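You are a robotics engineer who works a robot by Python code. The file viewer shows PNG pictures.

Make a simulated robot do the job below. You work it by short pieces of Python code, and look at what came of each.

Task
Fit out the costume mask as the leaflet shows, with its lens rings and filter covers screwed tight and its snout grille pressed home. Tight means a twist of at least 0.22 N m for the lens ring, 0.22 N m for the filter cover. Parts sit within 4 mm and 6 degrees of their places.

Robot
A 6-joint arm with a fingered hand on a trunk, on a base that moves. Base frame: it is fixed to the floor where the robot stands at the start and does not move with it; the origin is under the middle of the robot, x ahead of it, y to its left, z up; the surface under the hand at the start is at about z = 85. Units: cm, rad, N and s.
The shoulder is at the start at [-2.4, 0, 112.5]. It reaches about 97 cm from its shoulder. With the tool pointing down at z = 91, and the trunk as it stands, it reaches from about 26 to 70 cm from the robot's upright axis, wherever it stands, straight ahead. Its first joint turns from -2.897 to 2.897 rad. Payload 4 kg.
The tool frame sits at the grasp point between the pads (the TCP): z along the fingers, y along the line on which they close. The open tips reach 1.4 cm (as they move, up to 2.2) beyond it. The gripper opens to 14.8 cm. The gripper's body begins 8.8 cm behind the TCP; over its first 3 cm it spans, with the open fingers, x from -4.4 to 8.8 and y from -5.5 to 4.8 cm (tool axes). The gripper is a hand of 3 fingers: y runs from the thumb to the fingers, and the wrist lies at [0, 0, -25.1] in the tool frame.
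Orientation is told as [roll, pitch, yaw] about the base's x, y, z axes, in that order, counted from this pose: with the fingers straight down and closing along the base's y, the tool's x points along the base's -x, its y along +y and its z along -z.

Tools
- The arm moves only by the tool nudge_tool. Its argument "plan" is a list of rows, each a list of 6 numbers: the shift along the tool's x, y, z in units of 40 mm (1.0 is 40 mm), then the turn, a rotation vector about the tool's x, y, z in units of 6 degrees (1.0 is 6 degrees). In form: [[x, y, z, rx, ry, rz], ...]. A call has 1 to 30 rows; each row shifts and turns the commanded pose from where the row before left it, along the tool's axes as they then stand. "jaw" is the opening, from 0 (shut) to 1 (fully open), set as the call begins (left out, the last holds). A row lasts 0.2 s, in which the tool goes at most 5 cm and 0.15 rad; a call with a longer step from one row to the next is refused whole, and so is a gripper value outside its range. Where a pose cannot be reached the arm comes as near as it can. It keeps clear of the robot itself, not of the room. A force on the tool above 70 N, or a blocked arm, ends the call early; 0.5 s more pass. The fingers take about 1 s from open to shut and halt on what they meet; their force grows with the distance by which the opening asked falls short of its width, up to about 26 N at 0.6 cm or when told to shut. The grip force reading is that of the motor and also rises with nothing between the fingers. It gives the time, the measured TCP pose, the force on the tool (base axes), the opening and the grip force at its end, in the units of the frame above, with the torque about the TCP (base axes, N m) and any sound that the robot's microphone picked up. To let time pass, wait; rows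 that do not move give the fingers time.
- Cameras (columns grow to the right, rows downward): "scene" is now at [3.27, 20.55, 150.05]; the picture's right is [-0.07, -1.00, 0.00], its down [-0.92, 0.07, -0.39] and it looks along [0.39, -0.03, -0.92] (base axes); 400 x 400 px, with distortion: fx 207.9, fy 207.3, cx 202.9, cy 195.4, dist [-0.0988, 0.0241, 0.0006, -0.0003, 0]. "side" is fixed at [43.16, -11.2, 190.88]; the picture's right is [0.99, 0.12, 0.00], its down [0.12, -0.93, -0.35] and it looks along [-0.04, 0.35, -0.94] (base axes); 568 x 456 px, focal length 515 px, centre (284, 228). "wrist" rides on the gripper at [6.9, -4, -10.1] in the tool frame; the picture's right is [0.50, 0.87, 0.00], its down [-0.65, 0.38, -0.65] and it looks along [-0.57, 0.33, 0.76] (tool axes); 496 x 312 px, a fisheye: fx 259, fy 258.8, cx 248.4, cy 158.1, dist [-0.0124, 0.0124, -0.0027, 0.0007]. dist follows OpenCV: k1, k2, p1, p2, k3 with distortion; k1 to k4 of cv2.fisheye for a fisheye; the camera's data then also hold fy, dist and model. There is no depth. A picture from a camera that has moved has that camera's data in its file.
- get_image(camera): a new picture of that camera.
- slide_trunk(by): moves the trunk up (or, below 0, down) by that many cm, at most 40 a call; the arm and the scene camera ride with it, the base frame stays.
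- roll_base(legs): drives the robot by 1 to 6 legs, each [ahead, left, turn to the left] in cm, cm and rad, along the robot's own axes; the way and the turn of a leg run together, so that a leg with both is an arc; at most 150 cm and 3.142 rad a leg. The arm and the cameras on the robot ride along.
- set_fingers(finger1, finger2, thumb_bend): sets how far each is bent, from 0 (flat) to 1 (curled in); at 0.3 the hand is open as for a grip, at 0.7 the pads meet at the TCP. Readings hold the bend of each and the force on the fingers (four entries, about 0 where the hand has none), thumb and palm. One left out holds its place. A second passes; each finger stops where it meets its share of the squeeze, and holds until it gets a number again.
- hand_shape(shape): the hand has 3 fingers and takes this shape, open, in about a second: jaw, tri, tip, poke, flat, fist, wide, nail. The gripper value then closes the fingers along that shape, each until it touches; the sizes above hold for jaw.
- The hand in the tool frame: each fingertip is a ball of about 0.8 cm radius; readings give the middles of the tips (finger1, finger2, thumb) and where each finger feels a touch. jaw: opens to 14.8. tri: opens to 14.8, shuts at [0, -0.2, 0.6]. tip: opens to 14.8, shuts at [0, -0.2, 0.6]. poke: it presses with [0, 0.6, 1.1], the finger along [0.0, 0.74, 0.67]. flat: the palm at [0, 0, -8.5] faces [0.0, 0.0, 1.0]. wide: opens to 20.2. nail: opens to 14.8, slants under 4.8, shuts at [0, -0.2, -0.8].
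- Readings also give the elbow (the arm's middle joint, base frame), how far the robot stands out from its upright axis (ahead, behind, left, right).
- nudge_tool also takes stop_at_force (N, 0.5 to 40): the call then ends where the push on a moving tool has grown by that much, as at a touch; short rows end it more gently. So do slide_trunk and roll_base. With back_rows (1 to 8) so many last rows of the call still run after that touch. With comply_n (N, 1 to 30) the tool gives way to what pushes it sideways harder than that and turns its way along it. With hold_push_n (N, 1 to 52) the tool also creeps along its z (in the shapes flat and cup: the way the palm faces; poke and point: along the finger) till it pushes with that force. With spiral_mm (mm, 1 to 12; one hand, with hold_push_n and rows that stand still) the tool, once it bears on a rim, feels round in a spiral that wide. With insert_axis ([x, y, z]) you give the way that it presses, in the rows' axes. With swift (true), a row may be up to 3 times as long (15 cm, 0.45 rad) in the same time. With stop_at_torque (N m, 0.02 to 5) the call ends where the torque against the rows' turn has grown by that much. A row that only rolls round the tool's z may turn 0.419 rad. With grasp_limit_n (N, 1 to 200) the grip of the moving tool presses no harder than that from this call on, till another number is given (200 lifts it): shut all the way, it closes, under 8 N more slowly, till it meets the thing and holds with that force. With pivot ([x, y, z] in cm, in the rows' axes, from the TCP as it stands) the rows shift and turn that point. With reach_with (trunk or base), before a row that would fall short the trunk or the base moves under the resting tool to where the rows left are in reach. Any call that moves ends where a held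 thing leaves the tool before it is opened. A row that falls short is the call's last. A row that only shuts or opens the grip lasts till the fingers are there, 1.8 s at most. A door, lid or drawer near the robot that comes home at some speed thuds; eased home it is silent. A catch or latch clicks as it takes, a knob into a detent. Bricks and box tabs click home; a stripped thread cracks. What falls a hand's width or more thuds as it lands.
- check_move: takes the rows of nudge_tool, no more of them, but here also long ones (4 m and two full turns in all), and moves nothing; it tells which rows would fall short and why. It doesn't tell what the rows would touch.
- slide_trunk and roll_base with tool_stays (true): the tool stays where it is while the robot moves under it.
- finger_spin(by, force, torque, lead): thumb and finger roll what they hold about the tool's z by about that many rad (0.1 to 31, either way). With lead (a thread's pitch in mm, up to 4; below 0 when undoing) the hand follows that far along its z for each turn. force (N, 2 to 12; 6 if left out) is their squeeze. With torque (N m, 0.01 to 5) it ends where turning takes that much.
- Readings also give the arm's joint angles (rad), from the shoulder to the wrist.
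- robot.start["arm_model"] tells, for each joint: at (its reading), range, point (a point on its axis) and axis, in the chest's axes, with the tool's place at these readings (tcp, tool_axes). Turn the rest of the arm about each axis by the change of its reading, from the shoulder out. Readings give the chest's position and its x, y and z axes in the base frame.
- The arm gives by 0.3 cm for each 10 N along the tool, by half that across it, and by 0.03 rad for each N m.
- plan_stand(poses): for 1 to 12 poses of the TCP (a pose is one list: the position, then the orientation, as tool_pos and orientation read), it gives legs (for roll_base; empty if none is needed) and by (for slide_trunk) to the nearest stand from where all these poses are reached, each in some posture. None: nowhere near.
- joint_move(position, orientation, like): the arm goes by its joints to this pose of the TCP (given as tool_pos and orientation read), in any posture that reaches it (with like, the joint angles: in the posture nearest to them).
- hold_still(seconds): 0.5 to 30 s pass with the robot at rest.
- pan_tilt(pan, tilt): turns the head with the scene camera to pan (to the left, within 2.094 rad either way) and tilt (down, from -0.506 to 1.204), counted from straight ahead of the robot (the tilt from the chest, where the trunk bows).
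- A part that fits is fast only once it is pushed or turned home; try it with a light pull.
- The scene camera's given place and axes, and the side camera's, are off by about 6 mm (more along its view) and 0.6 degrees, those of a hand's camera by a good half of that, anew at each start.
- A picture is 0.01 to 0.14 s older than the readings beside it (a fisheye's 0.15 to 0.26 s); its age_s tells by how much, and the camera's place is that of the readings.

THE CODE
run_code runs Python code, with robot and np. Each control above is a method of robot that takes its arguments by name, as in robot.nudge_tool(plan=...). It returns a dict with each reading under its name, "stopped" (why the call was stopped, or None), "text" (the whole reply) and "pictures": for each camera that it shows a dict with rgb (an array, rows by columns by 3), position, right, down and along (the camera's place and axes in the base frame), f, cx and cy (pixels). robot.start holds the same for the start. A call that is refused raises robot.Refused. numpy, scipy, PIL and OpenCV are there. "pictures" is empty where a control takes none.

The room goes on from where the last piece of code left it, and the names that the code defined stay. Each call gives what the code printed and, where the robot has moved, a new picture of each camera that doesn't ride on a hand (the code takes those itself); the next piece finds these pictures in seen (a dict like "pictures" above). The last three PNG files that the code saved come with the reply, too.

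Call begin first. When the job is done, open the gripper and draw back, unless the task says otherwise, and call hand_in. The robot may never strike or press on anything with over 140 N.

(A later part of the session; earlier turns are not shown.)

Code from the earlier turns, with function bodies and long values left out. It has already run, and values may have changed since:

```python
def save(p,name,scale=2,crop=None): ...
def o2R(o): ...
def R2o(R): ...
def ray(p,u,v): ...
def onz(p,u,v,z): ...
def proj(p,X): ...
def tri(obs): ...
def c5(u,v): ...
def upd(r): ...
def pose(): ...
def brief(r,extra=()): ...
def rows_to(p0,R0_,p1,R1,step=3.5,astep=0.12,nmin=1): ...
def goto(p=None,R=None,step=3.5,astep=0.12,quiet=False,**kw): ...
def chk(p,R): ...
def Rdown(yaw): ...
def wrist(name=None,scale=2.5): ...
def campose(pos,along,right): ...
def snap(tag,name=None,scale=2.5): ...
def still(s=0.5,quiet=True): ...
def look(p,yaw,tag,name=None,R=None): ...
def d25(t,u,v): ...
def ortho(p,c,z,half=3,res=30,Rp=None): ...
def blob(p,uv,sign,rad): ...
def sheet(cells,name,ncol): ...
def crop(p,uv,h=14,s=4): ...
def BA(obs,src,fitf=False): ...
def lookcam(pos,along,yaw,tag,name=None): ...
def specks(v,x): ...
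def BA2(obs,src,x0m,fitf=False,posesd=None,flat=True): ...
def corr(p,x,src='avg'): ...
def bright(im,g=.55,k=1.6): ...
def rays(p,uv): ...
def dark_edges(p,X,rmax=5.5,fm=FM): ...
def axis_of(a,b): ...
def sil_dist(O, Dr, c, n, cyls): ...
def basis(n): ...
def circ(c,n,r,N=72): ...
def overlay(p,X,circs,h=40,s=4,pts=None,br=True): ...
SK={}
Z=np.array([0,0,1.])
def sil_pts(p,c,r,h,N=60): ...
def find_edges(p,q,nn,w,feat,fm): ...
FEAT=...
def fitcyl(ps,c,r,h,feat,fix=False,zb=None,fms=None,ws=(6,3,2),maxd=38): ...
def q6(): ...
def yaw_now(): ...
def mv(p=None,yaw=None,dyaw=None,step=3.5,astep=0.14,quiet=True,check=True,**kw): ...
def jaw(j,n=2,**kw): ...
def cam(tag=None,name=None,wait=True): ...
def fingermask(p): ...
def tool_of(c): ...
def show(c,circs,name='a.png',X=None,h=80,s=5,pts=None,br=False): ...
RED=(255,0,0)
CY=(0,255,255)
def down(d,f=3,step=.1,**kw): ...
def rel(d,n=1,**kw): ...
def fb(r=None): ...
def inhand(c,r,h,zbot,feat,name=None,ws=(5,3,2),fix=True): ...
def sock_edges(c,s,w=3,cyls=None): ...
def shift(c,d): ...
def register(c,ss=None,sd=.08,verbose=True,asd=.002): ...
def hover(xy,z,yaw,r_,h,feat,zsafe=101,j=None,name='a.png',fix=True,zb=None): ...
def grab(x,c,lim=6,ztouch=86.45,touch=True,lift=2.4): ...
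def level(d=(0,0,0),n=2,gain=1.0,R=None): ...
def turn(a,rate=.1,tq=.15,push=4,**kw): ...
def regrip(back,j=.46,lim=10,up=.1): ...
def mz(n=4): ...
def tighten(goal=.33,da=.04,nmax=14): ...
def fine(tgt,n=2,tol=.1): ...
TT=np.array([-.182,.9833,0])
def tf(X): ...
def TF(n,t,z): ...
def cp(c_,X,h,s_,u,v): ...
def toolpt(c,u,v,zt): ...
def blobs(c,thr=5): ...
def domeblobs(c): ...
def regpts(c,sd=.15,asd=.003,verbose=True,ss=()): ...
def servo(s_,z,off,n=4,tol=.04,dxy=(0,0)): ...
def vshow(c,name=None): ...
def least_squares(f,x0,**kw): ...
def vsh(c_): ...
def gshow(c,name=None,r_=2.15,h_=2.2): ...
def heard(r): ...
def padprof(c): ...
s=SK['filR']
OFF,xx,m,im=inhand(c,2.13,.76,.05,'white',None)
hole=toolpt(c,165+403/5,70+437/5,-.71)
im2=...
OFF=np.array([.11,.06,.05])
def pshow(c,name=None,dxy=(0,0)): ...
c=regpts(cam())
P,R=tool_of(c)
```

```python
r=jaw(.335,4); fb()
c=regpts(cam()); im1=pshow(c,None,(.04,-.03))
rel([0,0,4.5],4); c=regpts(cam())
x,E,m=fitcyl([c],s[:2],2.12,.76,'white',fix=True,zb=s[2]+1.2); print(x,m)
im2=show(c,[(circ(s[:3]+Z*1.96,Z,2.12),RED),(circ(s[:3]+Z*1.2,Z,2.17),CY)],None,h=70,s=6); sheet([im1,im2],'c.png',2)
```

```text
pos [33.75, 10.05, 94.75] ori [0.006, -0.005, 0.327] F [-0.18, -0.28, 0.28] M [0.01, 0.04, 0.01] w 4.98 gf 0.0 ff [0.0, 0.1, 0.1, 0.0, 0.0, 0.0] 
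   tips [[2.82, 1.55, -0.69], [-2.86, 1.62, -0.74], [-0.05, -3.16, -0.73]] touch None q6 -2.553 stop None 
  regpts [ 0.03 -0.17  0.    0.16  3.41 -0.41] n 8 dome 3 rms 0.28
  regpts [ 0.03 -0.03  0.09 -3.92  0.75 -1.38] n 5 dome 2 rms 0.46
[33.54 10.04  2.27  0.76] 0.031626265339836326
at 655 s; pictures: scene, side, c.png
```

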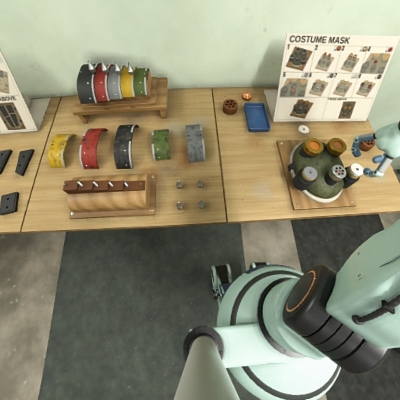

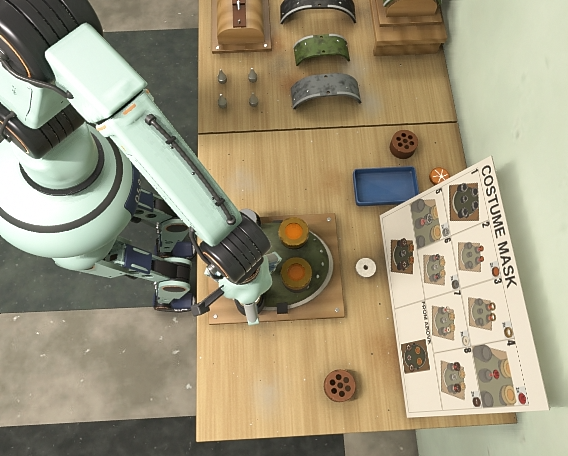

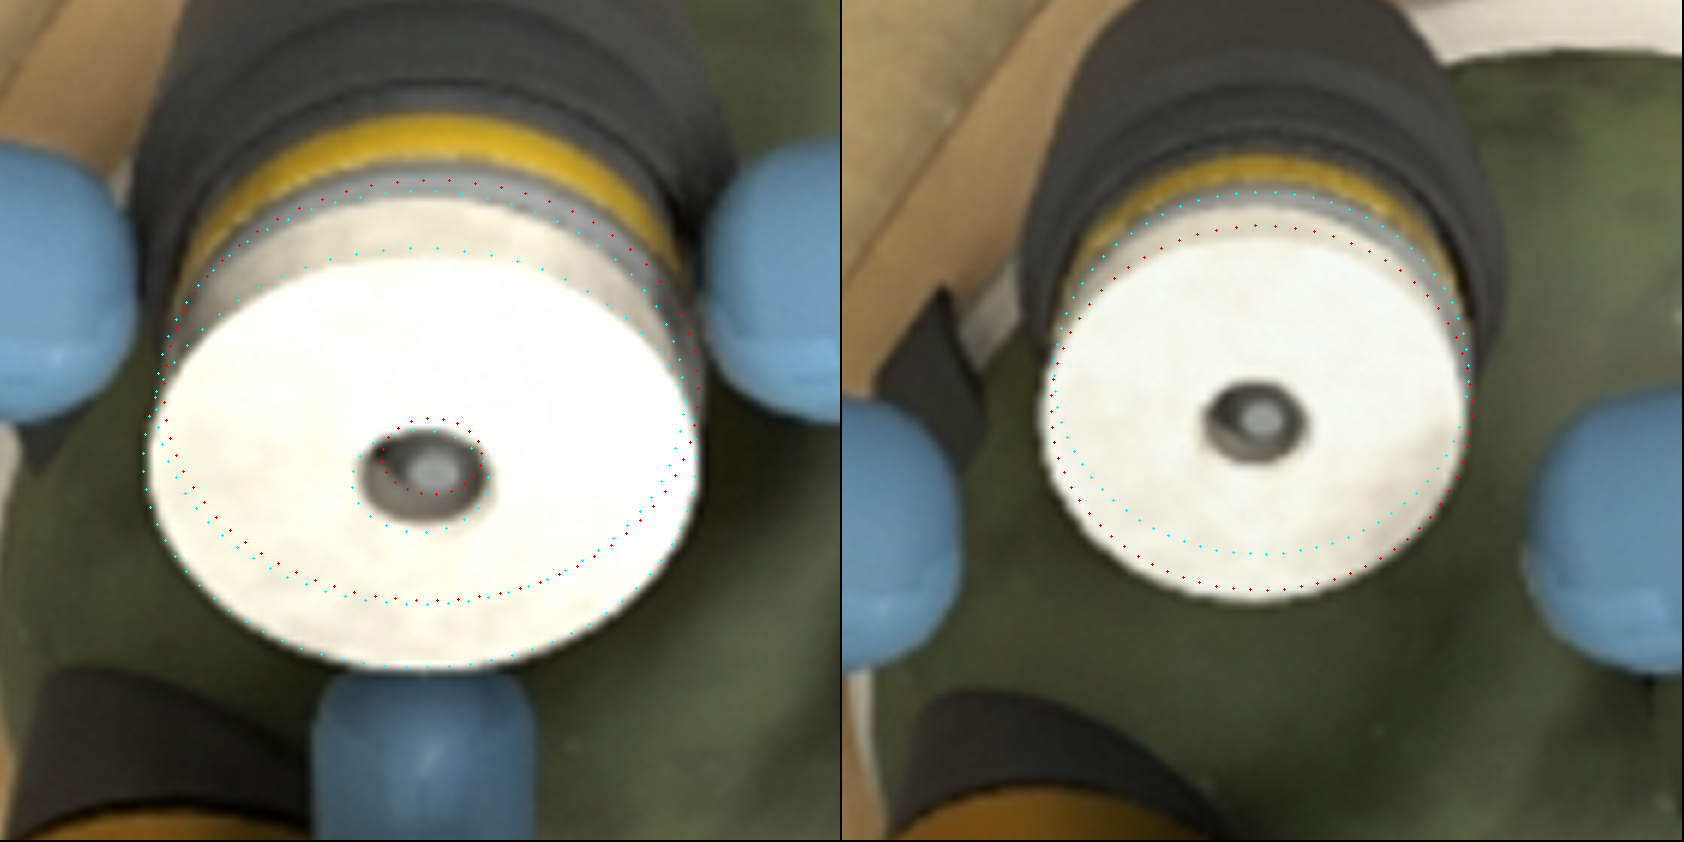

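```python
mv([*s[:2],100],-1.3); ca=regpts(cam()); mv([*s[:2],100],-2.9); cb=regpts(cam())
sheet([show(c_,[(circ(s[:3]+Z*1.96,Z,2.12),RED),(circ(s[:3]+Z*1.2,Z,2.17),CY)],None,h=55,s=7) for c_ in (ca,cb)],'a.png',2)
FEAT['wb']=lambda g:g.mean(2)
def fitcirc(ps,c0,r0,feat='wb',w=4):
    x=np.r_[c0,r0,0,0]
    for w_ in(w,2):
        E=[find_edges(p,*sil_pts(p,x[:3],x[3],0.001),w_,FEAT[feat],p['fm']) for p in ps]
        def f(x):
            n=axis_of(x[4],x[5]); out=[]
            for p,e in zip(ps,E):
                D=rays(p,e); t=((x[:3]-p['position'])@n)/(D@n); out.append(np.linalg.norm(p['position']+D*t[:,None]-x[:3],axis=1)-x[3])
            return np.concatenate(out)
        x=least_squares(f,x,loss='cauchy',f_scale=.03).x
    return x,np.median(abs(f(x)))
x,m=fitcirc([c,ca,cb],s[:3]+Z*2.05,2.15); print(x,x[:3]-s[:3],np.degrees(x[4:]),m)
```

```text
regpts [-0.03 -0.07  0.11  0.18  0.51 -0.74] n 7 dome 4 rms 0.19
  regpts [-0.03  0.1   0.06  1.95 -3.71 -4.32] n 3 dome 1 rms 0.23
[33.61 10.07 95.41  2.12 -0.01  0.01] [ 0.11 -0.    2.07] [-0.68  0.57] 0.015139486473709773
at 661 s; pictures: scene, side, a.png
```

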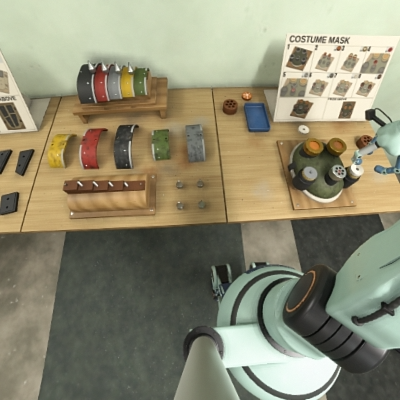

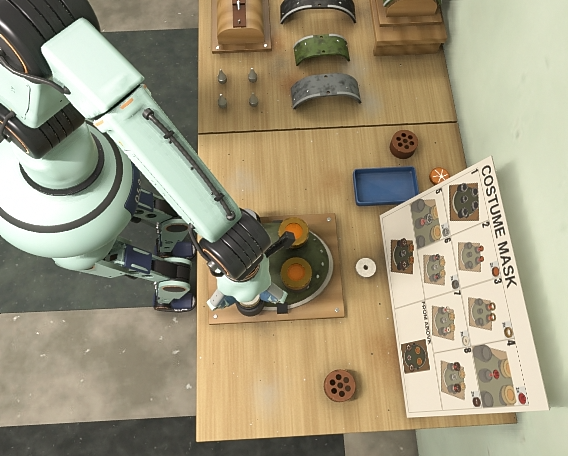

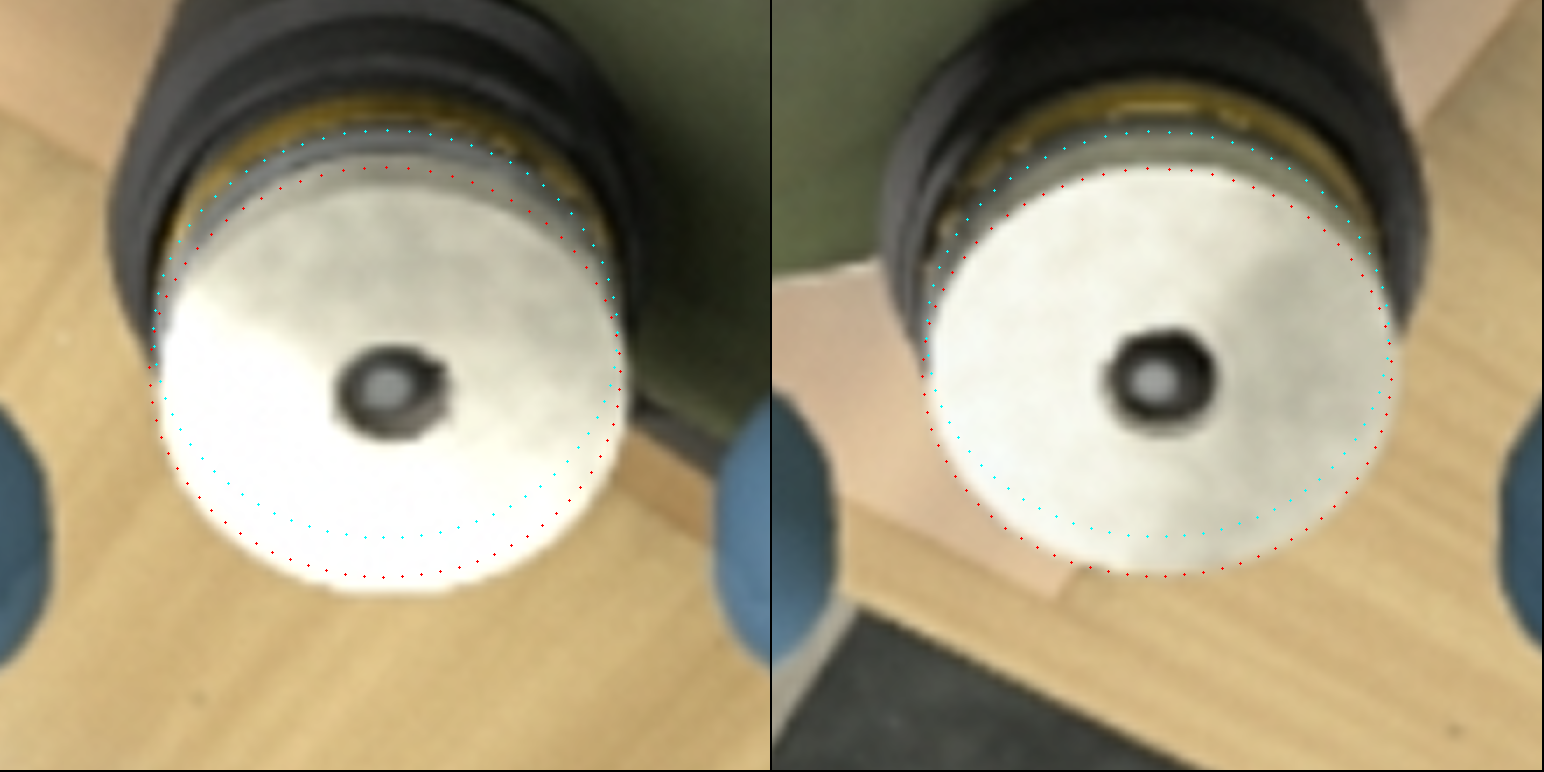

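```python
upd(robot.hand_shape(shape='tri')); jaw(.38,3)
mv([40,14,102],-1.39)
x,c=hover([56.41,21.03],89,-1.39,2.13,.78,'white',zsafe=102,name='a.png'); PA=x; save(c,'w.png',2.5); fb()
```

```text
fit [56.6  21.11  2.13  0.78] 0.001 60 tool [56.32 21.39 88.82] [56.34, 21.39, 88.87]
  pos [56.34, 21.39, 88.87] ori [0.002, 0.0, -1.395] F [0.33, 0.15, 0.08] M [0.0, 0.0, 0.01] w 5.7 gf 0.0 ff [0.1, 0.1, 0.0, 0.0, 0.0, 0.0] 
   tips [[3.1, 1.82, 0.6], [-3.06, 1.75, 0.49], [0.02, -3.71, 0.62]] touch None q6 -0.403 stop None
at 671 s; pictures: scene, side, a.png, w.png
```

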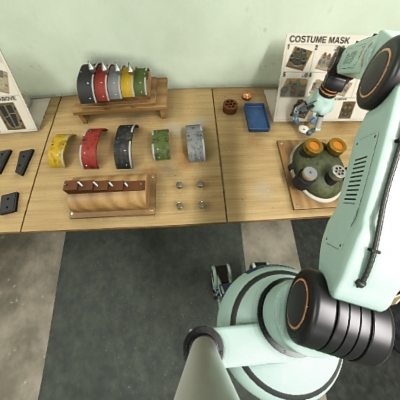

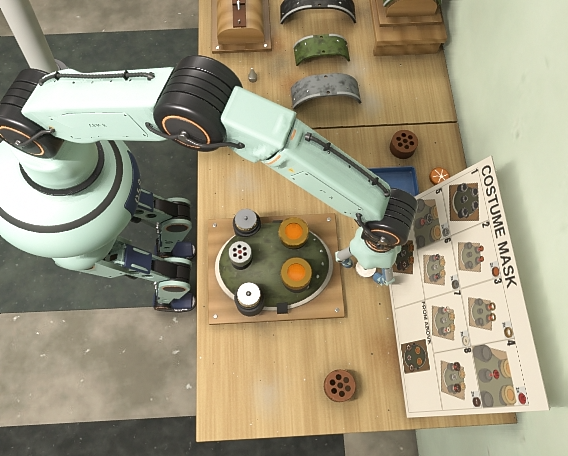

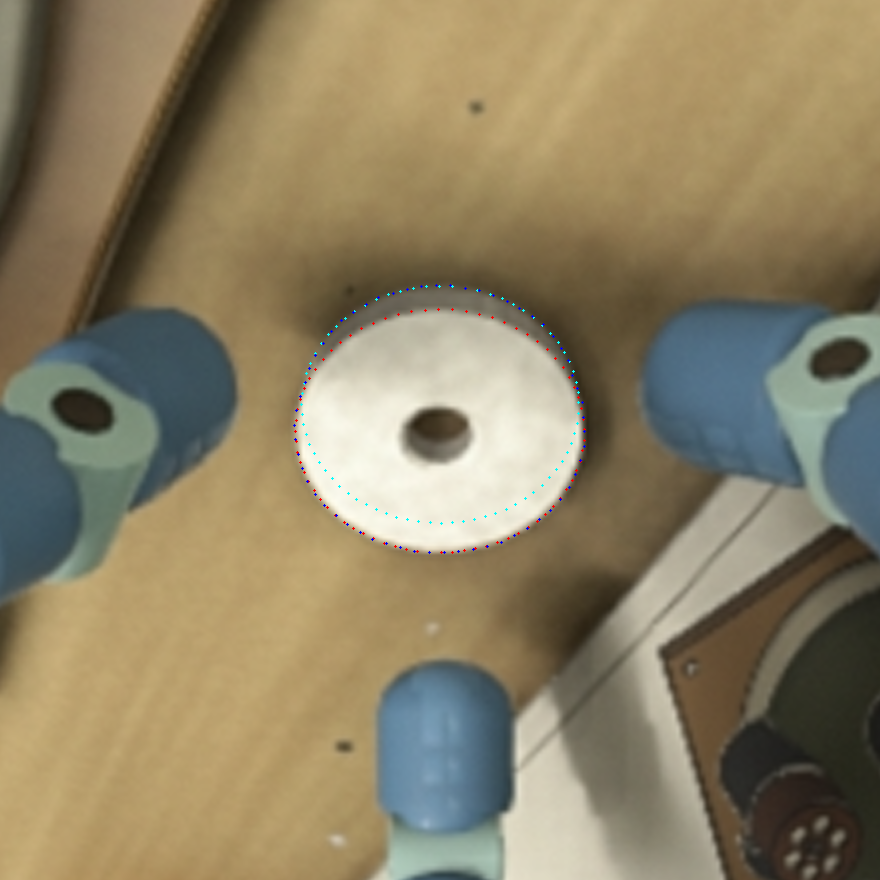

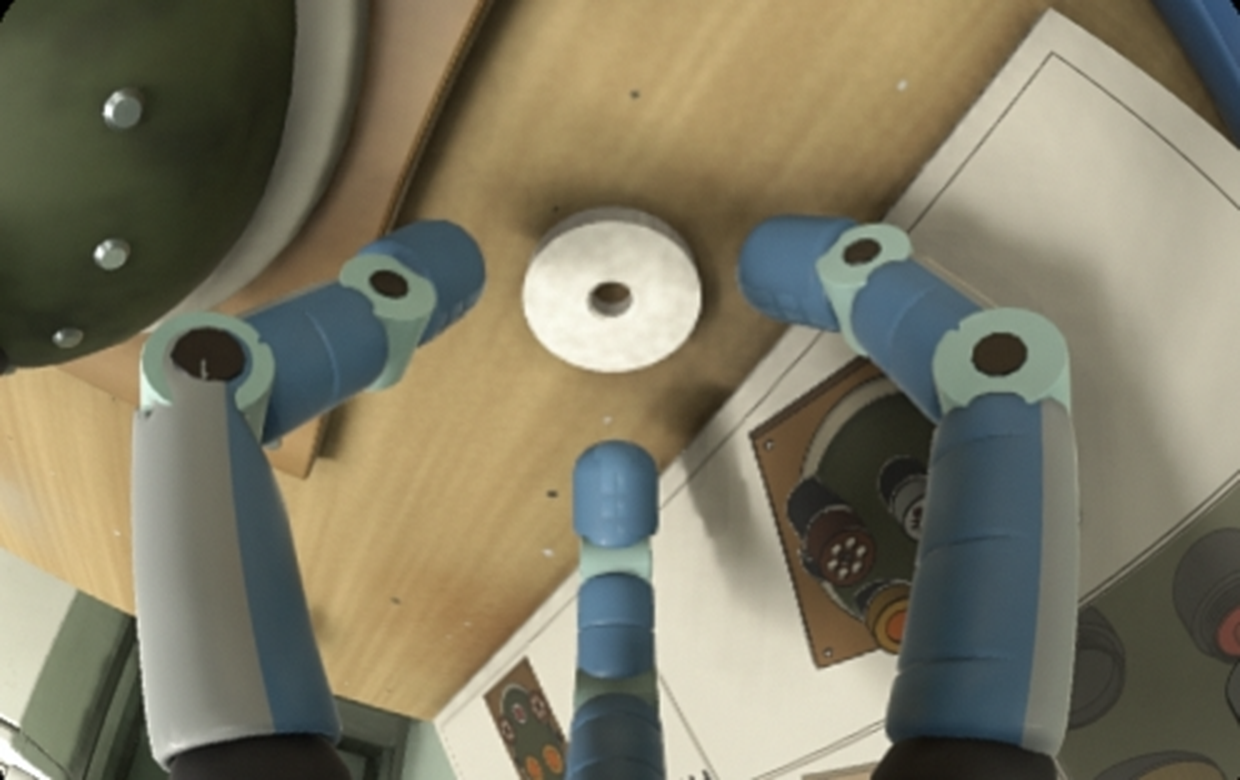

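```python
jaw(.35,3)
c=fine([PA[0],PA[1],87.1],n=2,tol=.08)
r=down(1.2,2.5,.06); fb()
r=upd(robot.nudge_tool(plan=[[0]*6]*4,hold_push_n=3)); fb()
r=upd(robot.nudge_tool(plan=[[0]*6]*5,jaw=0,grasp_limit_n=4,hold_push_n=3)); fb(); z0=r['tool_pos'][2]
c=cam(); im1=crop(c,(245,135),70,5); zc0=tool_of(c)[0][2]
rel([0,0,.7],4); fb(); c1=cam(); still(2); fb(); c2=cam(); sheet([im1,crop(c1,(245,135),70,5),crop(c2,(245,135),70,5)],'b.png',3); print(z0,zc0)
```

```text
fine [56.32 21.39 88.89] [ 1.9   0.9  -1.39] err [ 0.28 -0.27 -1.79]
  fine [56.55 20.93 86.99] [ 1.    0.8  -1.39] err [0.05 0.18 0.11]
  fine [56.67 21.21 87.1 ] [ 1.5   0.2  -1.39] err [-0.07 -0.09  0.  ]
  pos [56.74, 21.25, 86.45] ori [0.001, 0.001, -1.392] F [0.4, -0.3, 1.2] M [0.03, -0.01, -0.01] w 5.14 gf 0.0 ff [0.9, 1.1, 0.1, 0.0, 0.1, 0.1] 
   tips [[2.88, 1.77, 0.62], [-2.89, 1.68, 0.56], [0.01, -3.35, 0.65]] touch [[2.99, 1.49, 1.46], [-3.0, 1.5, 1.46], None] q6 -0.405 stop stopped in row 13: the force on the tool changed by as much as was asked; the commanded pose now lies on the row's line, as far along as the tool got 
  pos [56.75, 21.24, 86.4] ori [0.003, -0.001, -1.392] F [0.16, 0.1, 2.42] M [-0.09, -0.04, -0.01] w 5.34 gf 0.1 ff [0.1, 2.2, 0.0, 0.1, 0.1, 0.0] 
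   tips [[2.99, 1.69, 0.49], [-2.89, 1.68, 0.56], [0.01, -3.35, 0.65]] touch [None, [-2.91, 1.69, 1.54], None] q6 -0.403 stop None 
  pos [56.75, 21.24, 86.43] ori [0.001, -0.003, -1.395] F [0.65, -0.49, 3.05] M [-0.05, -0.01, 0.02] w 3.74 gf 3.8 ff [3.0, 4.9, 0.0, 0.0, 3.9, 0.0] 
   tips [[2.14, 1.35, 0.65], [-2.45, 1.54, 0.62], [0.04, -2.76, 0.58]] touch [[1.62, 1.1, 0.7], [-2.1, 1.03, 0.99], [-0.09, -2.05, 0.84]] q6 -0.403 stop None 
  pos [56.75, 21.1, 87.2] ori [0.001, -0.001, -1.395] F [0.4, 0.5, -0.1] M [-0.02, 0.04, 0.01] w 3.73 gf 3.0 ff [2.0, 3.5, 0.1, 0.0, 2.7, 0.1] 
   tips [[2.24, 1.38, 0.66], [-2.31, 1.55, 0.66], [-0.03, -2.6, 0.53]] touch [[1.64, 1.11, 0.65], [-1.97, 1.05, 0.67], [-0.31, -2.11, 0.79]] q6 -0.407 stop None 
  pos [56.74, 21.07, 87.16] ori [0.001, -0.001, -1.395] F [-0.14, 0.08, 0.03] M [0.0, 0.01, -0.03] w 3.85 gf 3.8 ff [2.6, 3.8, 0.1, 0.0, 3.2, 0.0] 
   tips [[2.28, 1.28, 0.54], [-2.31, 1.55, 0.66], [-0.03, -2.6, 0.53]] touch [[1.74, 1.07, 0.64], [-2.02, 1.15, 0.76], [-0.24, -2.08, 0.73]] q6 -0.407 stop None 
86.43 86.3975023476719
at 685 s; pictures: scene, side
```

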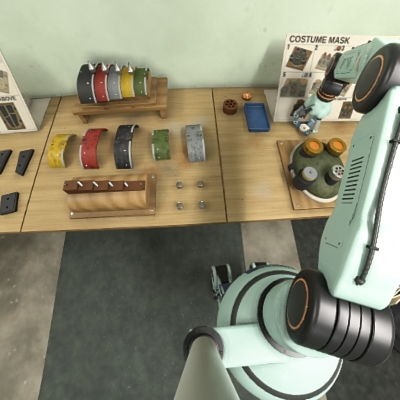

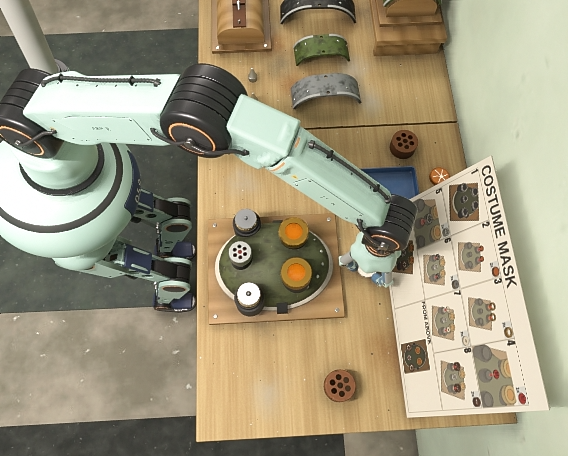

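```python
for i in range(2):
    rel(TT*1.2,1); rel(-TT*1.2,1); still(2); fb()
c3=cam()
sheet([crop(c_,(245,135),65,5) for c_ in (c,c1,c2,c3)],'c.png',2)
```

```text
pos [56.73, 21.03, 87.1] ori [0.003, -0.001, -1.394] F [-0.15, -0.12, -0.1] M [0.01, 0.0, 0.01] w 3.85 gf 4.0 ff [2.5, 3.8, 0.0, 0.0, 3.2, 0.0] 
   tips [[2.28, 1.28, 0.54], [-2.31, 1.55, 0.66], [-0.03, -2.6, 0.53]] touch [[1.68, 1.09, 0.71], [-1.99, 1.12, 0.77], [-0.19, -2.04, 0.66]] q6 -0.407 stop None 
  pos [56.66, 21.12, 86.95] ori [0.002, 0.0, -1.395] F [0.05, 0.05, 0.09] M [0.0, 0.02, -0.05] w 3.91 gf 4.5 ff [2.9, 4.2, 0.0, 0.0, 3.1, 0.0] 
   tips [[2.28, 1.28, 0.54], [-2.31, 1.55, 0.66], [-0.03, -2.6, 0.53]] touch [[1.68, 1.06, 0.72], [-1.98, 1.14, 0.65], [-0.2, -2.08, 0.75]] q6 -0.407 stop None
at 692 s; pictures: scene, side, c.png
```

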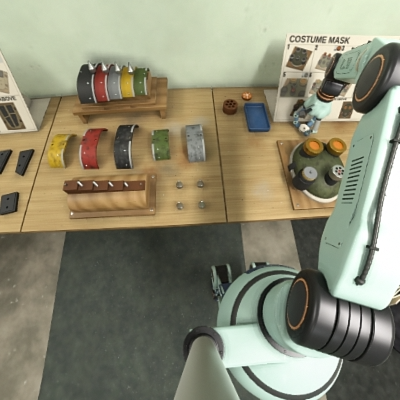

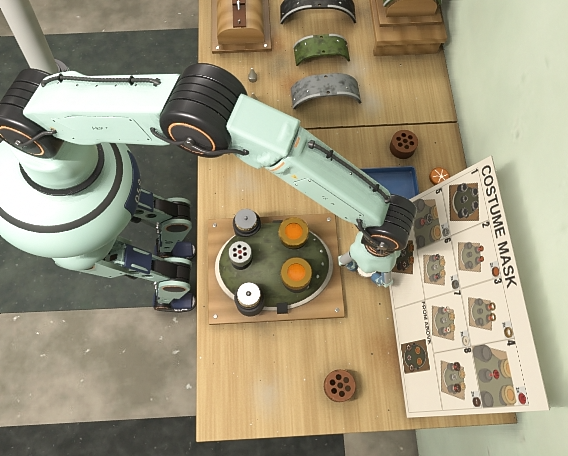

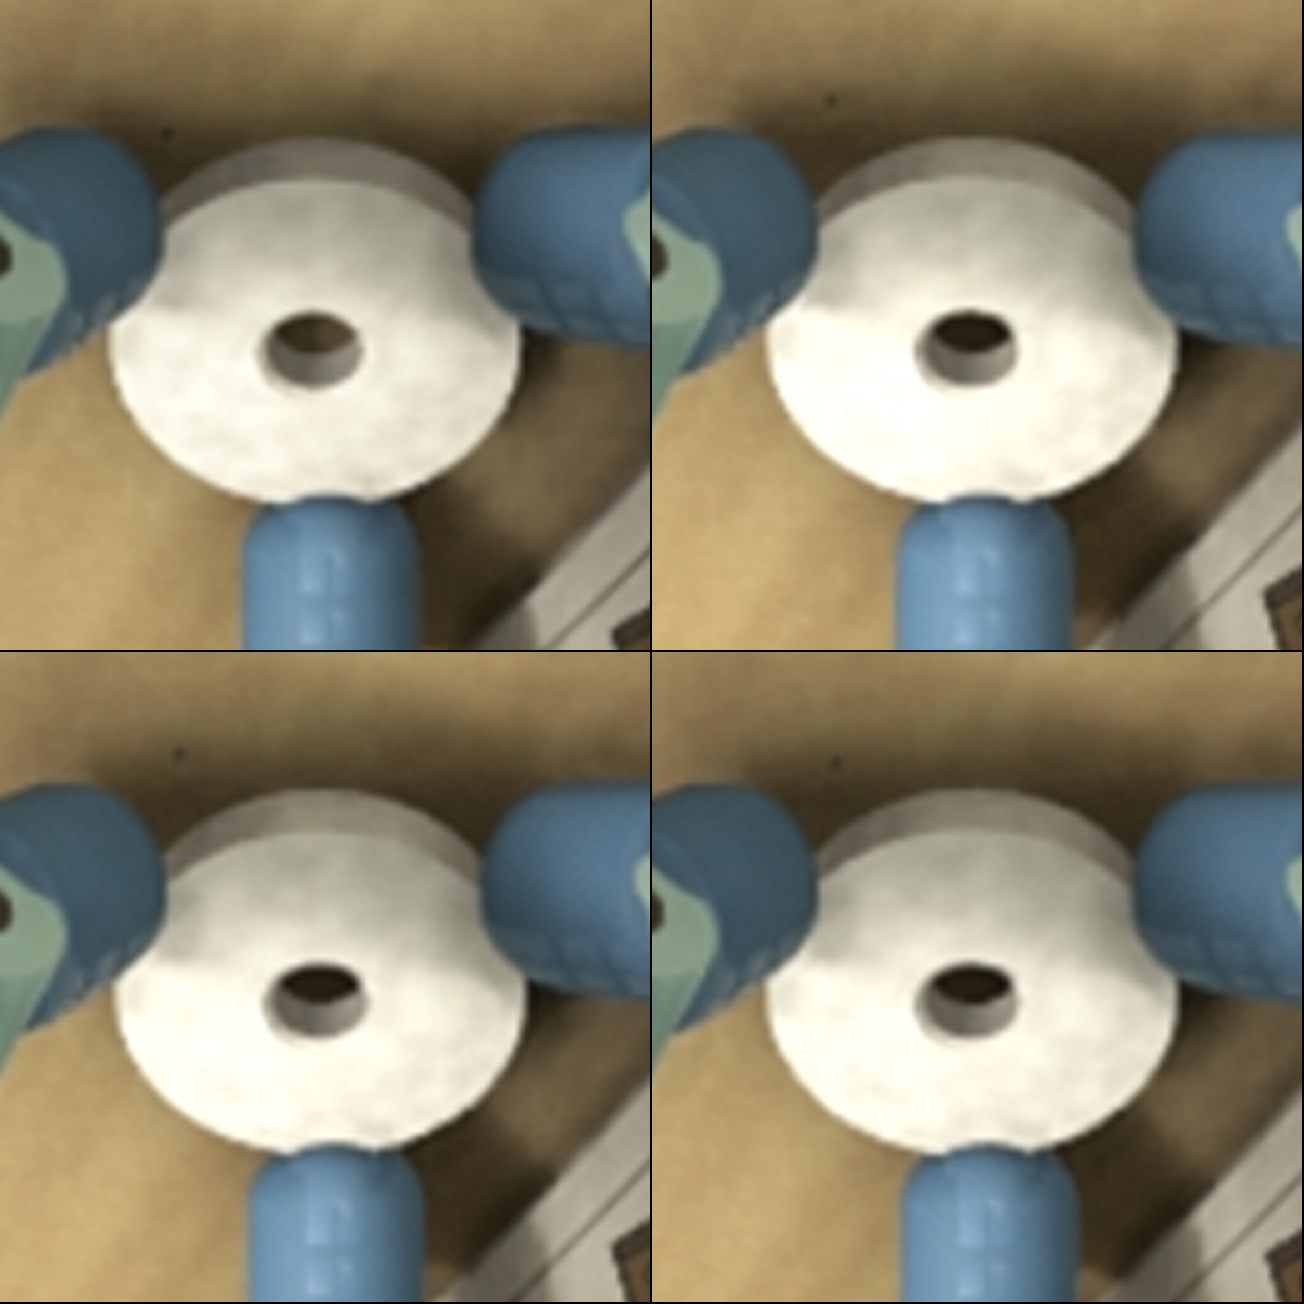

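```python
OFF,xx,m,im=inhand(c3,2.13,.78,1.54,'white',None); print(OFF,xx,m, toolpt(c3,180+(969-652)/5,70+(1002-652)/5,.76))
s=SK['filL']; P,R=pose(); mv([P[0]-.5,P[1],99.5],step=2); mv([*s[:2],99.5],-1.01,step=2); fb()
c=regpts(cam()); OFF2,xx,m,im=inhand(c,2.13,.78,1.54,'white',None); print(OFF2,xx,m)
im2=show(c,[(circ(s[:3]+Z*1.22,Z,2.17),RED),(circ(s[:3]+Z*1.22,Z,.39,20),CY),(circ(s[:3]+Z*1.75,Z,.39,20),CY)],None,h=80,s=5); sheet([im,im2],'b.png',2)
```

```text
[-0.03  0.08  1.54] [0.03 0.08 2.11 0.78] 0.011131157398799102 [ 0.03 -0.01  0.76]
  pos [30.48, 25.47, 99.43] ori [0.003, -0.003, -1.011] F [0.2, 0.4, -0.2] M [-0.01, -0.02, -0.02] w 3.82 gf 4.2 ff [2.5, 3.6, 0.0, 0.1, 3.0, 0.0] 
   tips [[2.17, 1.32, 0.61], [-2.38, 1.43, 0.63], [-0.03, -2.6, 0.53]] touch [[1.59, 1.12, 0.79], [-2.04, 1.08, 0.81], [-0.21, -2.11, 0.71]] q6 -0.855 stop None 
  regpts [-0.04 -0.05 -0.04 -1.95 -1.41 -0.04] n 9 dome 3 rms 0.27
[ 0.03 -0.05  1.54] [-0.03 -0.05  2.13  0.78] 0.009927944861998269
at 697 s; pictures: scene, side, b.png
```

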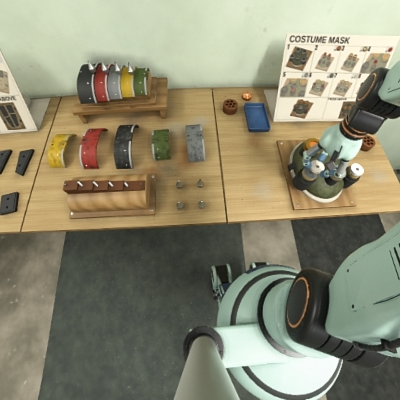

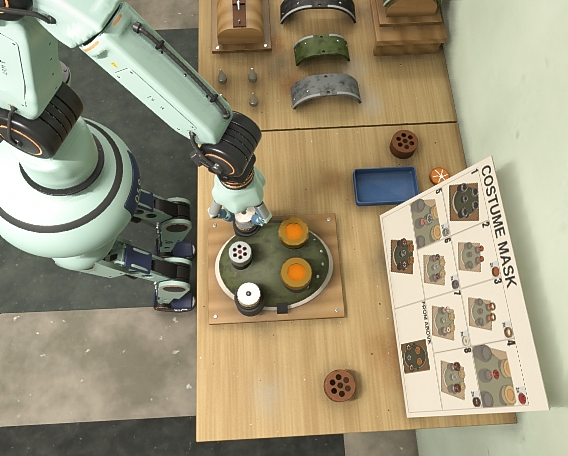

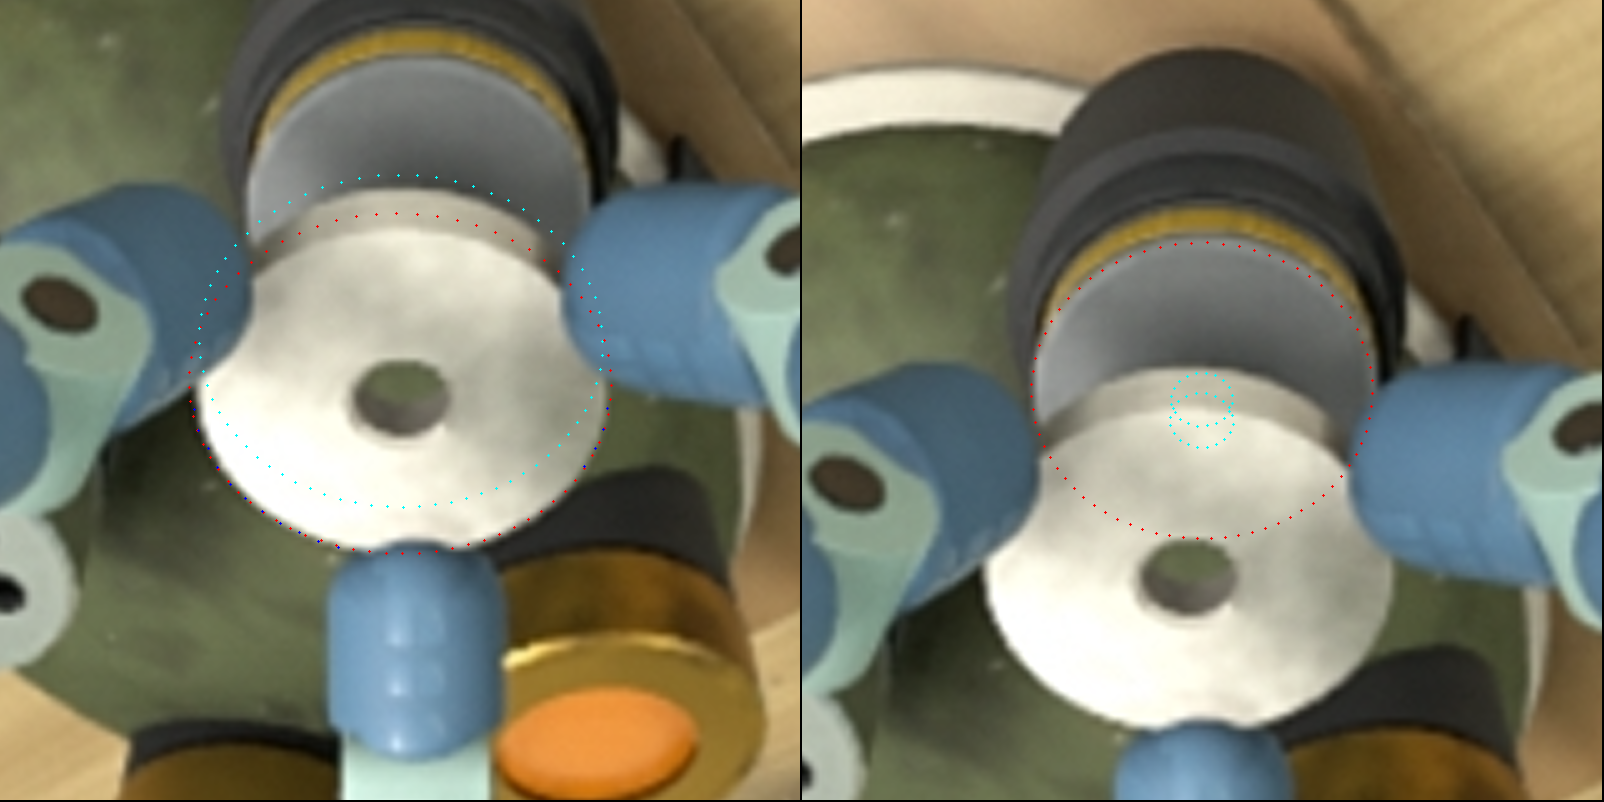

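```python
OFF=np.array([-.03,.02,1.54]); dxy=(-.02,.05)
c=servo('filL',97.5,OFF,tol=.05,dxy=dxy,n=1)
c=servo('filL',97.0,OFF,tol=.05,dxy=dxy,n=3); pshow(c,'a.png',dxy); fb()
```

```text
regpts [-0.03 -0.08 -0.04 -2.3  -2.19  1.79] n 9 dome 2 rms 0.35
  tool [30.51 25.38 99.38] read [30.52, 25.46, 99.42] [0.0, -0.004, -1.01] err [ 0.11  0.1  -1.88]
  regpts [-0.12 -0.02 -0.07  0.2  -2.42 -0.13] n 10 dome 3 rms 0.27
  tool [30.53 25.41 97.66] read [30.48, 25.52, 97.84] [0.0, -0.004, -1.01] err [ 0.09  0.07 -0.16]
  regpts [-0.1  -0.02 -0.07  0.49 -1.78 -0.25] n 10 dome 3 rms 0.22
  tool [30.54 25.41 97.66] read [30.48, 25.52, 97.84] [0.0, -0.004, -1.01] err [ 0.08  0.07 -0.66]
  regpts [-0.01  0.01  0.01  1.31 -1.38 -0.1 ] n 12 dome 4 rms 0.25
  tool [30.65 25.47 96.96] read [30.64, 25.44, 96.91] [0.0, -0.004, -1.01] err [-0.03  0.    0.04]
  pos [30.64, 25.44, 96.91] ori [0.0, -0.004, -1.01] F [0.46, -0.24, 0.28] M [0.01, -0.02, 0.02] w 3.86 gf 3.1 ff [1.8, 2.7, 0.1, 0.0, 2.4, 0.1] 
   tips [[2.17, 1.32, 0.61], [-2.49, 1.46, 0.62], [-0.03, -2.6, 0.53]] touch [[1.66, 1.07, 0.69], [-2.07, 1.11, 0.86], [-0.23, -2.04, 0.77]] q6 -0.853 stop None
at 701 s; pictures: scene, side, a.png
```

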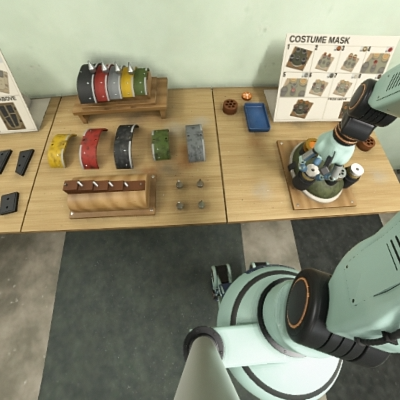

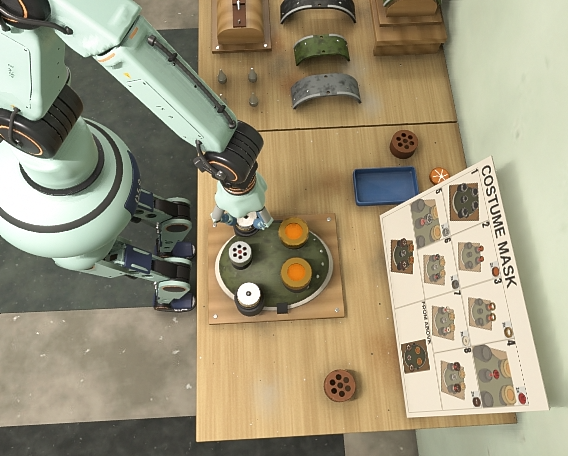

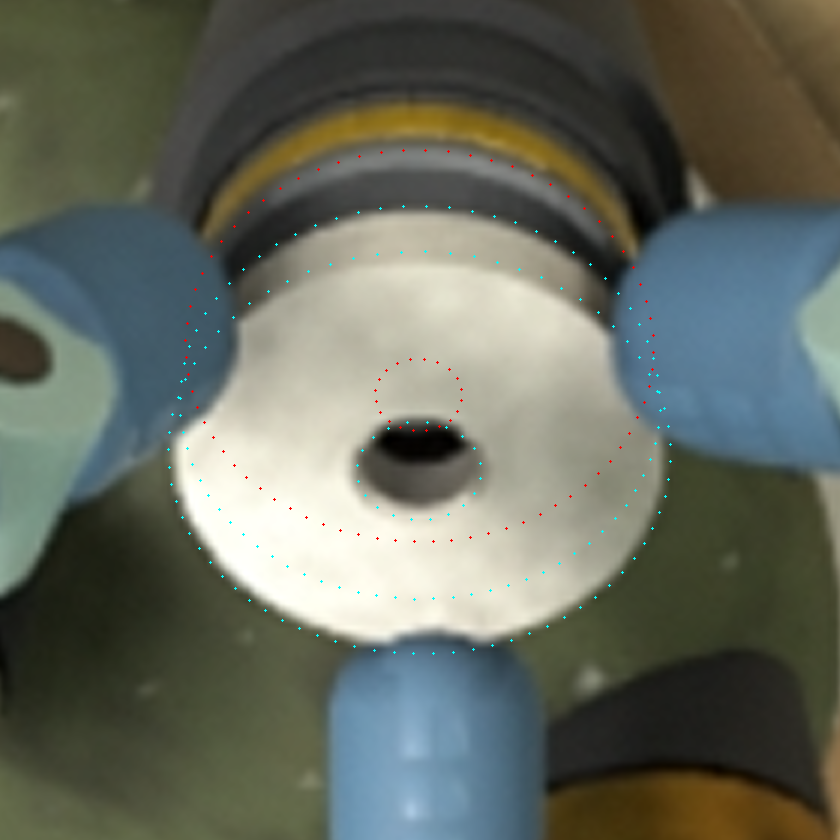

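```python
r=down(1.3,2.0,.04); fb()
c=regpts(cam()); P,R=tool_of(c); print(P,'bottom vs cartridge top',P[2]-OFF[2]-s[2]-1.22,s[:2]-(P+R@OFF)[:2]); fb(); pshow(c,'b.png',dxy);
```

```text
pos [30.82, 25.51, 96.74] ori [0.0, -0.003, -1.01] F [-2.1, 0.4, 1.0] M [-0.03, 0.01, -0.01] w 3.85 gf 3.0 ff [2.1, 2.3, 0.0, 0.0, 3.6, 0.0] 
   tips [[2.17, 1.32, 0.61], [-2.33, 1.33, 0.61], [-0.04, -2.69, 0.62]] touch [[1.61, 0.93, 0.69], [-2.03, 1.01, 0.86], [-0.23, -2.1, 0.81]] q6 -0.85 stop stopped in row 7: the force on the tool changed by as much as was asked; the commanded pose now lies on the row's line, as far along as the tool got 
  regpts [-0.14 -0.02 -0.08  0.02 -3.53  1.28] n 13 dome 5 rms 0.30
[30.79 25.5  96.68] bottom vs cartridge top 0.5864746269510437 [-0.15 -0.07]
  pos [30.82, 25.51, 96.74] ori [0.0, -0.003, -1.01] F [-1.35, -0.37, 1.04] M [-0.03, 0.03, -0.01] w 3.85 gf 2.7 ff [2.1, 2.4, 0.0, 0.0, 3.5, 0.1] 
   tips [[2.17, 1.32, 0.61], [-2.33, 1.33, 0.61], [-0.04, -2.69, 0.62]] touch [[1.63, 0.92, 0.75], [-1.99, 1.05, 0.88], [-0.18, -2.12, 0.82]] q6 -0.85 stop None
at 703 s; pictures: scene, side, b.png
```

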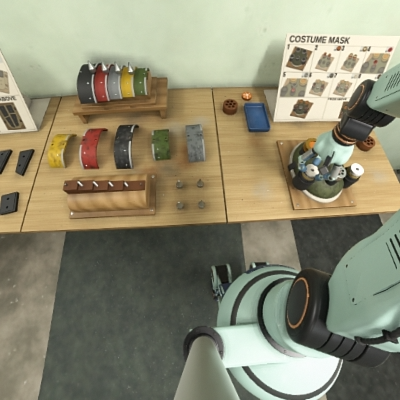

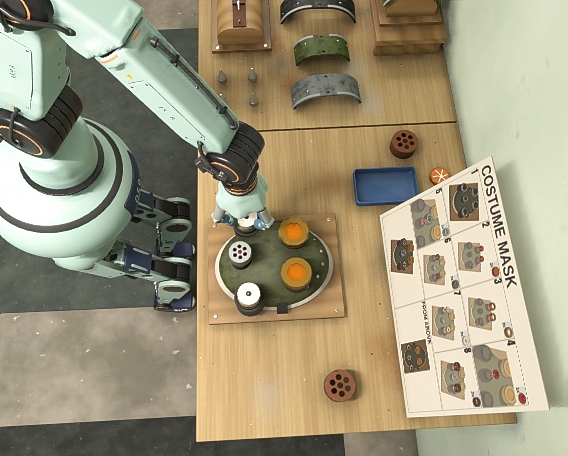

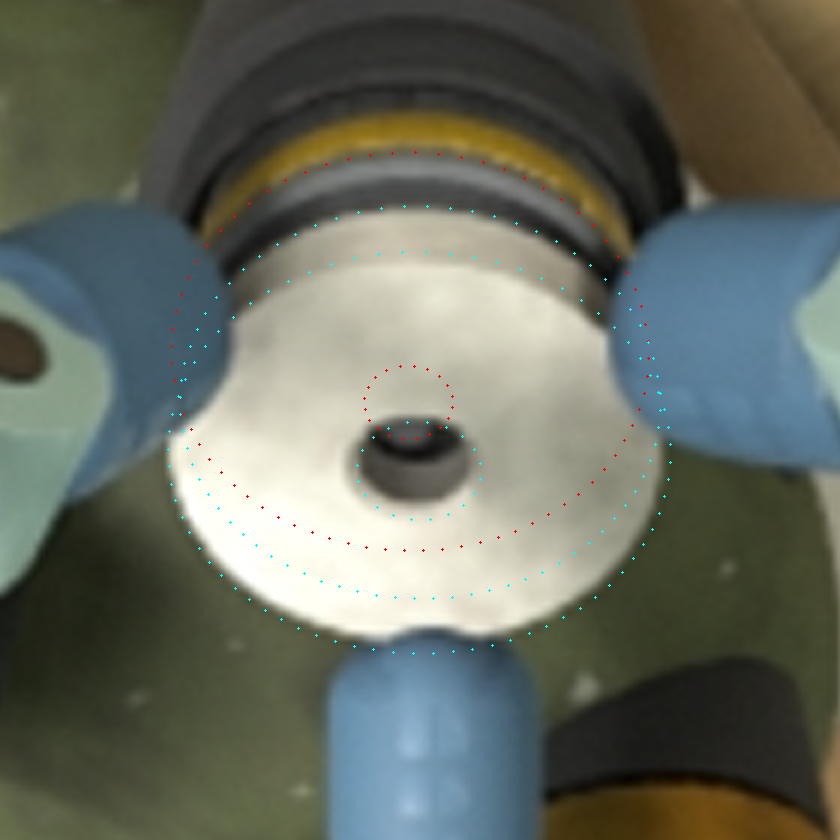

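```python
rel([-.16,-.04,0],2); still(); fb()
r=down(1.0,2.0,.04); fb()
c=regpts(cam()); P,R=tool_of(c); print(P,'bottom vs cartridge top',P[2]-OFF[2]-s[2]-1.22,s[:2]-(P+R@OFF)[:2]); fb(); pshow(c,'a.png',dxy);
```

```text
pos [30.73, 25.59, 96.65] ori [0.0, -0.004, -1.01] F [0.08, -0.07, 0.11] M [0.02, -0.03, 0.01] w 3.85 gf 3.5 ff [1.7, 2.8, 0.1, 0.1, 2.2, 0.0] 
   tips [[2.17, 1.32, 0.61], [-2.33, 1.33, 0.61], [-0.04, -2.69, 0.62]] touch [[1.68, 1.17, 0.7], [-2.01, 0.97, 0.92], [-0.21, -2.13, 0.86]] q6 -0.853 stop None 
  pos [30.7, 25.46, 96.42] ori [0.0, -0.004, -1.01] F [-0.4, 0.6, 1.4] M [0.02, 0.01, 0.02] w 3.95 gf 2.8 ff [1.9, 3.1, 0.0, 0.1, 2.9, 0.0] 
   tips [[2.17, 1.32, 0.61], [-2.38, 1.51, 0.44], [-0.04, -2.69, 0.62]] touch [[1.78, 1.0, 0.76], [-2.02, 1.09, 0.72], [-0.27, -2.11, 0.86]] q6 -0.853 stop stopped in row 10: the force on the tool changed by as much as was asked; the commanded pose now lies on the row's line, as far along as the tool got 
  regpts [-0.09 -0.04 -0.05 -0.28 -2.6   2.3 ] n 13 dome 5 rms 0.25
[30.63 25.44 96.33] bottom vs cartridge top 0.24354048991443622 [ 0.01 -0.02]
  pos [30.7, 25.46, 96.42] ori [0.0, -0.004, -1.01] F [0.37, 0.0, 0.96] M [0.01, -0.01, -0.01] w 3.95 gf 3.8 ff [1.8, 3.2, 0.0, 0.1, 3.0, 0.0] 
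   tips [[2.17, 1.32, 0.61], [-2.38, 1.51, 0.44], [-0.04, -2.69, 0.62]] touch [[1.71, 0.99, 0.76], [-2.0, 1.09, 0.74], [-0.25, -2.14, 0.79]] q6 -0.853 stop None
at 708 s; pictures: scene, side, a.png
```

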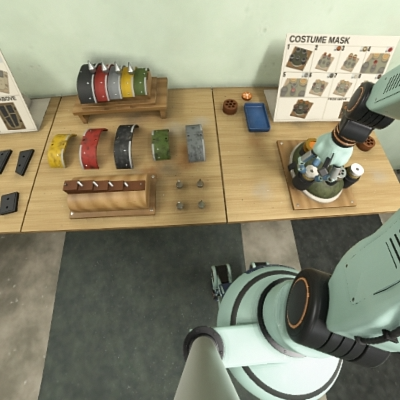

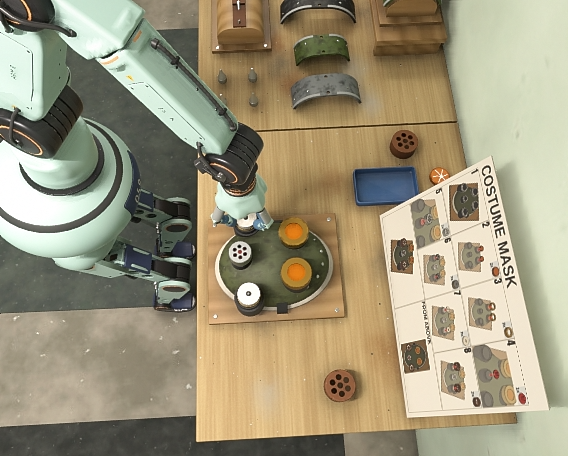

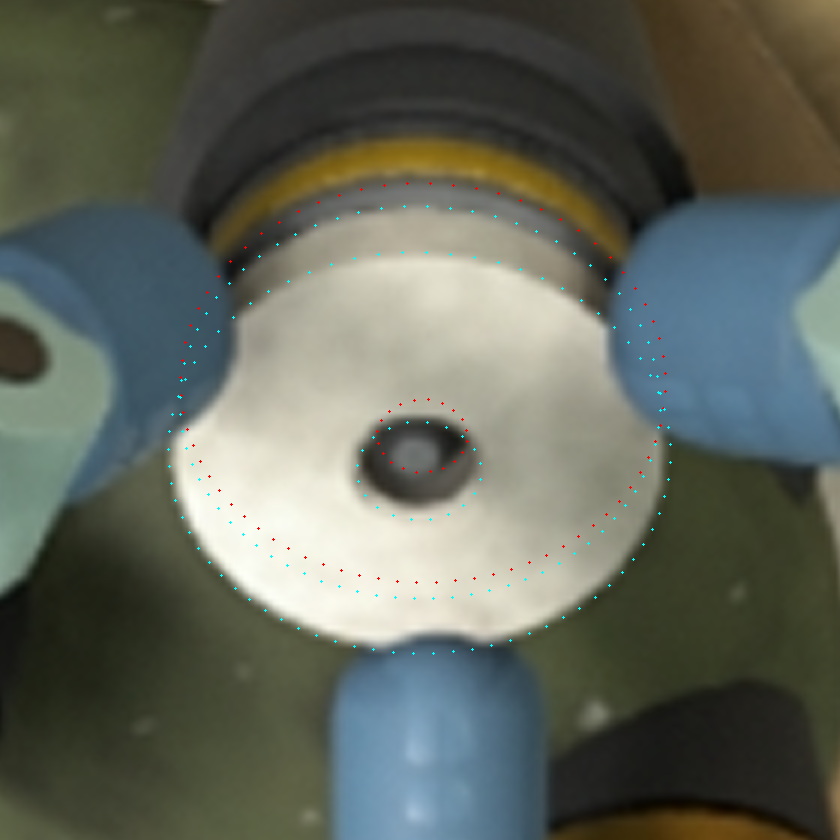

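```python
r=jaw(.36,4); fb()
rel([0,0,4.2],4); c=regpts(cam())
mv([*s[:2],100.5],0.5); ca=regpts(cam()); mv([*s[:2],100.5],-2.9); cb=regpts(cam())
x,m=fitcirc([c,ca,cb],s[:3]+Z*2.05,2.15); print(x,x[:3]-s[:3],np.degrees(x[4:]),m)
sheet([show(c_,[(circ(s[:3]+Z*2.07,Z,2.12),RED),(circ(s[:3]+Z*1.25,Z,2.17),CY)],None,h=50,s=5) for c_ in (c,ca,cb)],'b.png',3)
```

```text
pos [30.7, 25.46, 96.4] ori [0.0, -0.004, -1.01] F [0.19, -0.05, 0.56] M [-0.01, -0.01, 0.0] w 5.42 gf 0.0 ff [0.0, 0.0, 0.0, 0.1, 0.1, 0.1] 
   tips [[2.97, 1.82, 0.65], [-2.98, 1.72, 0.6], [-0.05, -3.45, 0.64]] touch None q6 -0.855 stop None 
  regpts [-0.17 -0.    0.02 -1.08 -4.32  1.37] n 15 dome 7 rms 0.28
  regpts [ 0.03 -0.07  0.05  0.7   1.17 -1.26] n 12 dome 7 rms 0.26
  regpts [-0.02  0.12 -0.07 -3.08  0.97 -1.84] n 13 dome 5 rms 0.17
[30.73 25.37 95.38  2.11 -0.    0.  ] [ 0.05 -0.04  2.05] [-0.24  0.01] 0.010018864100815428
at 720 s; pictures: scene, side, b.png
```

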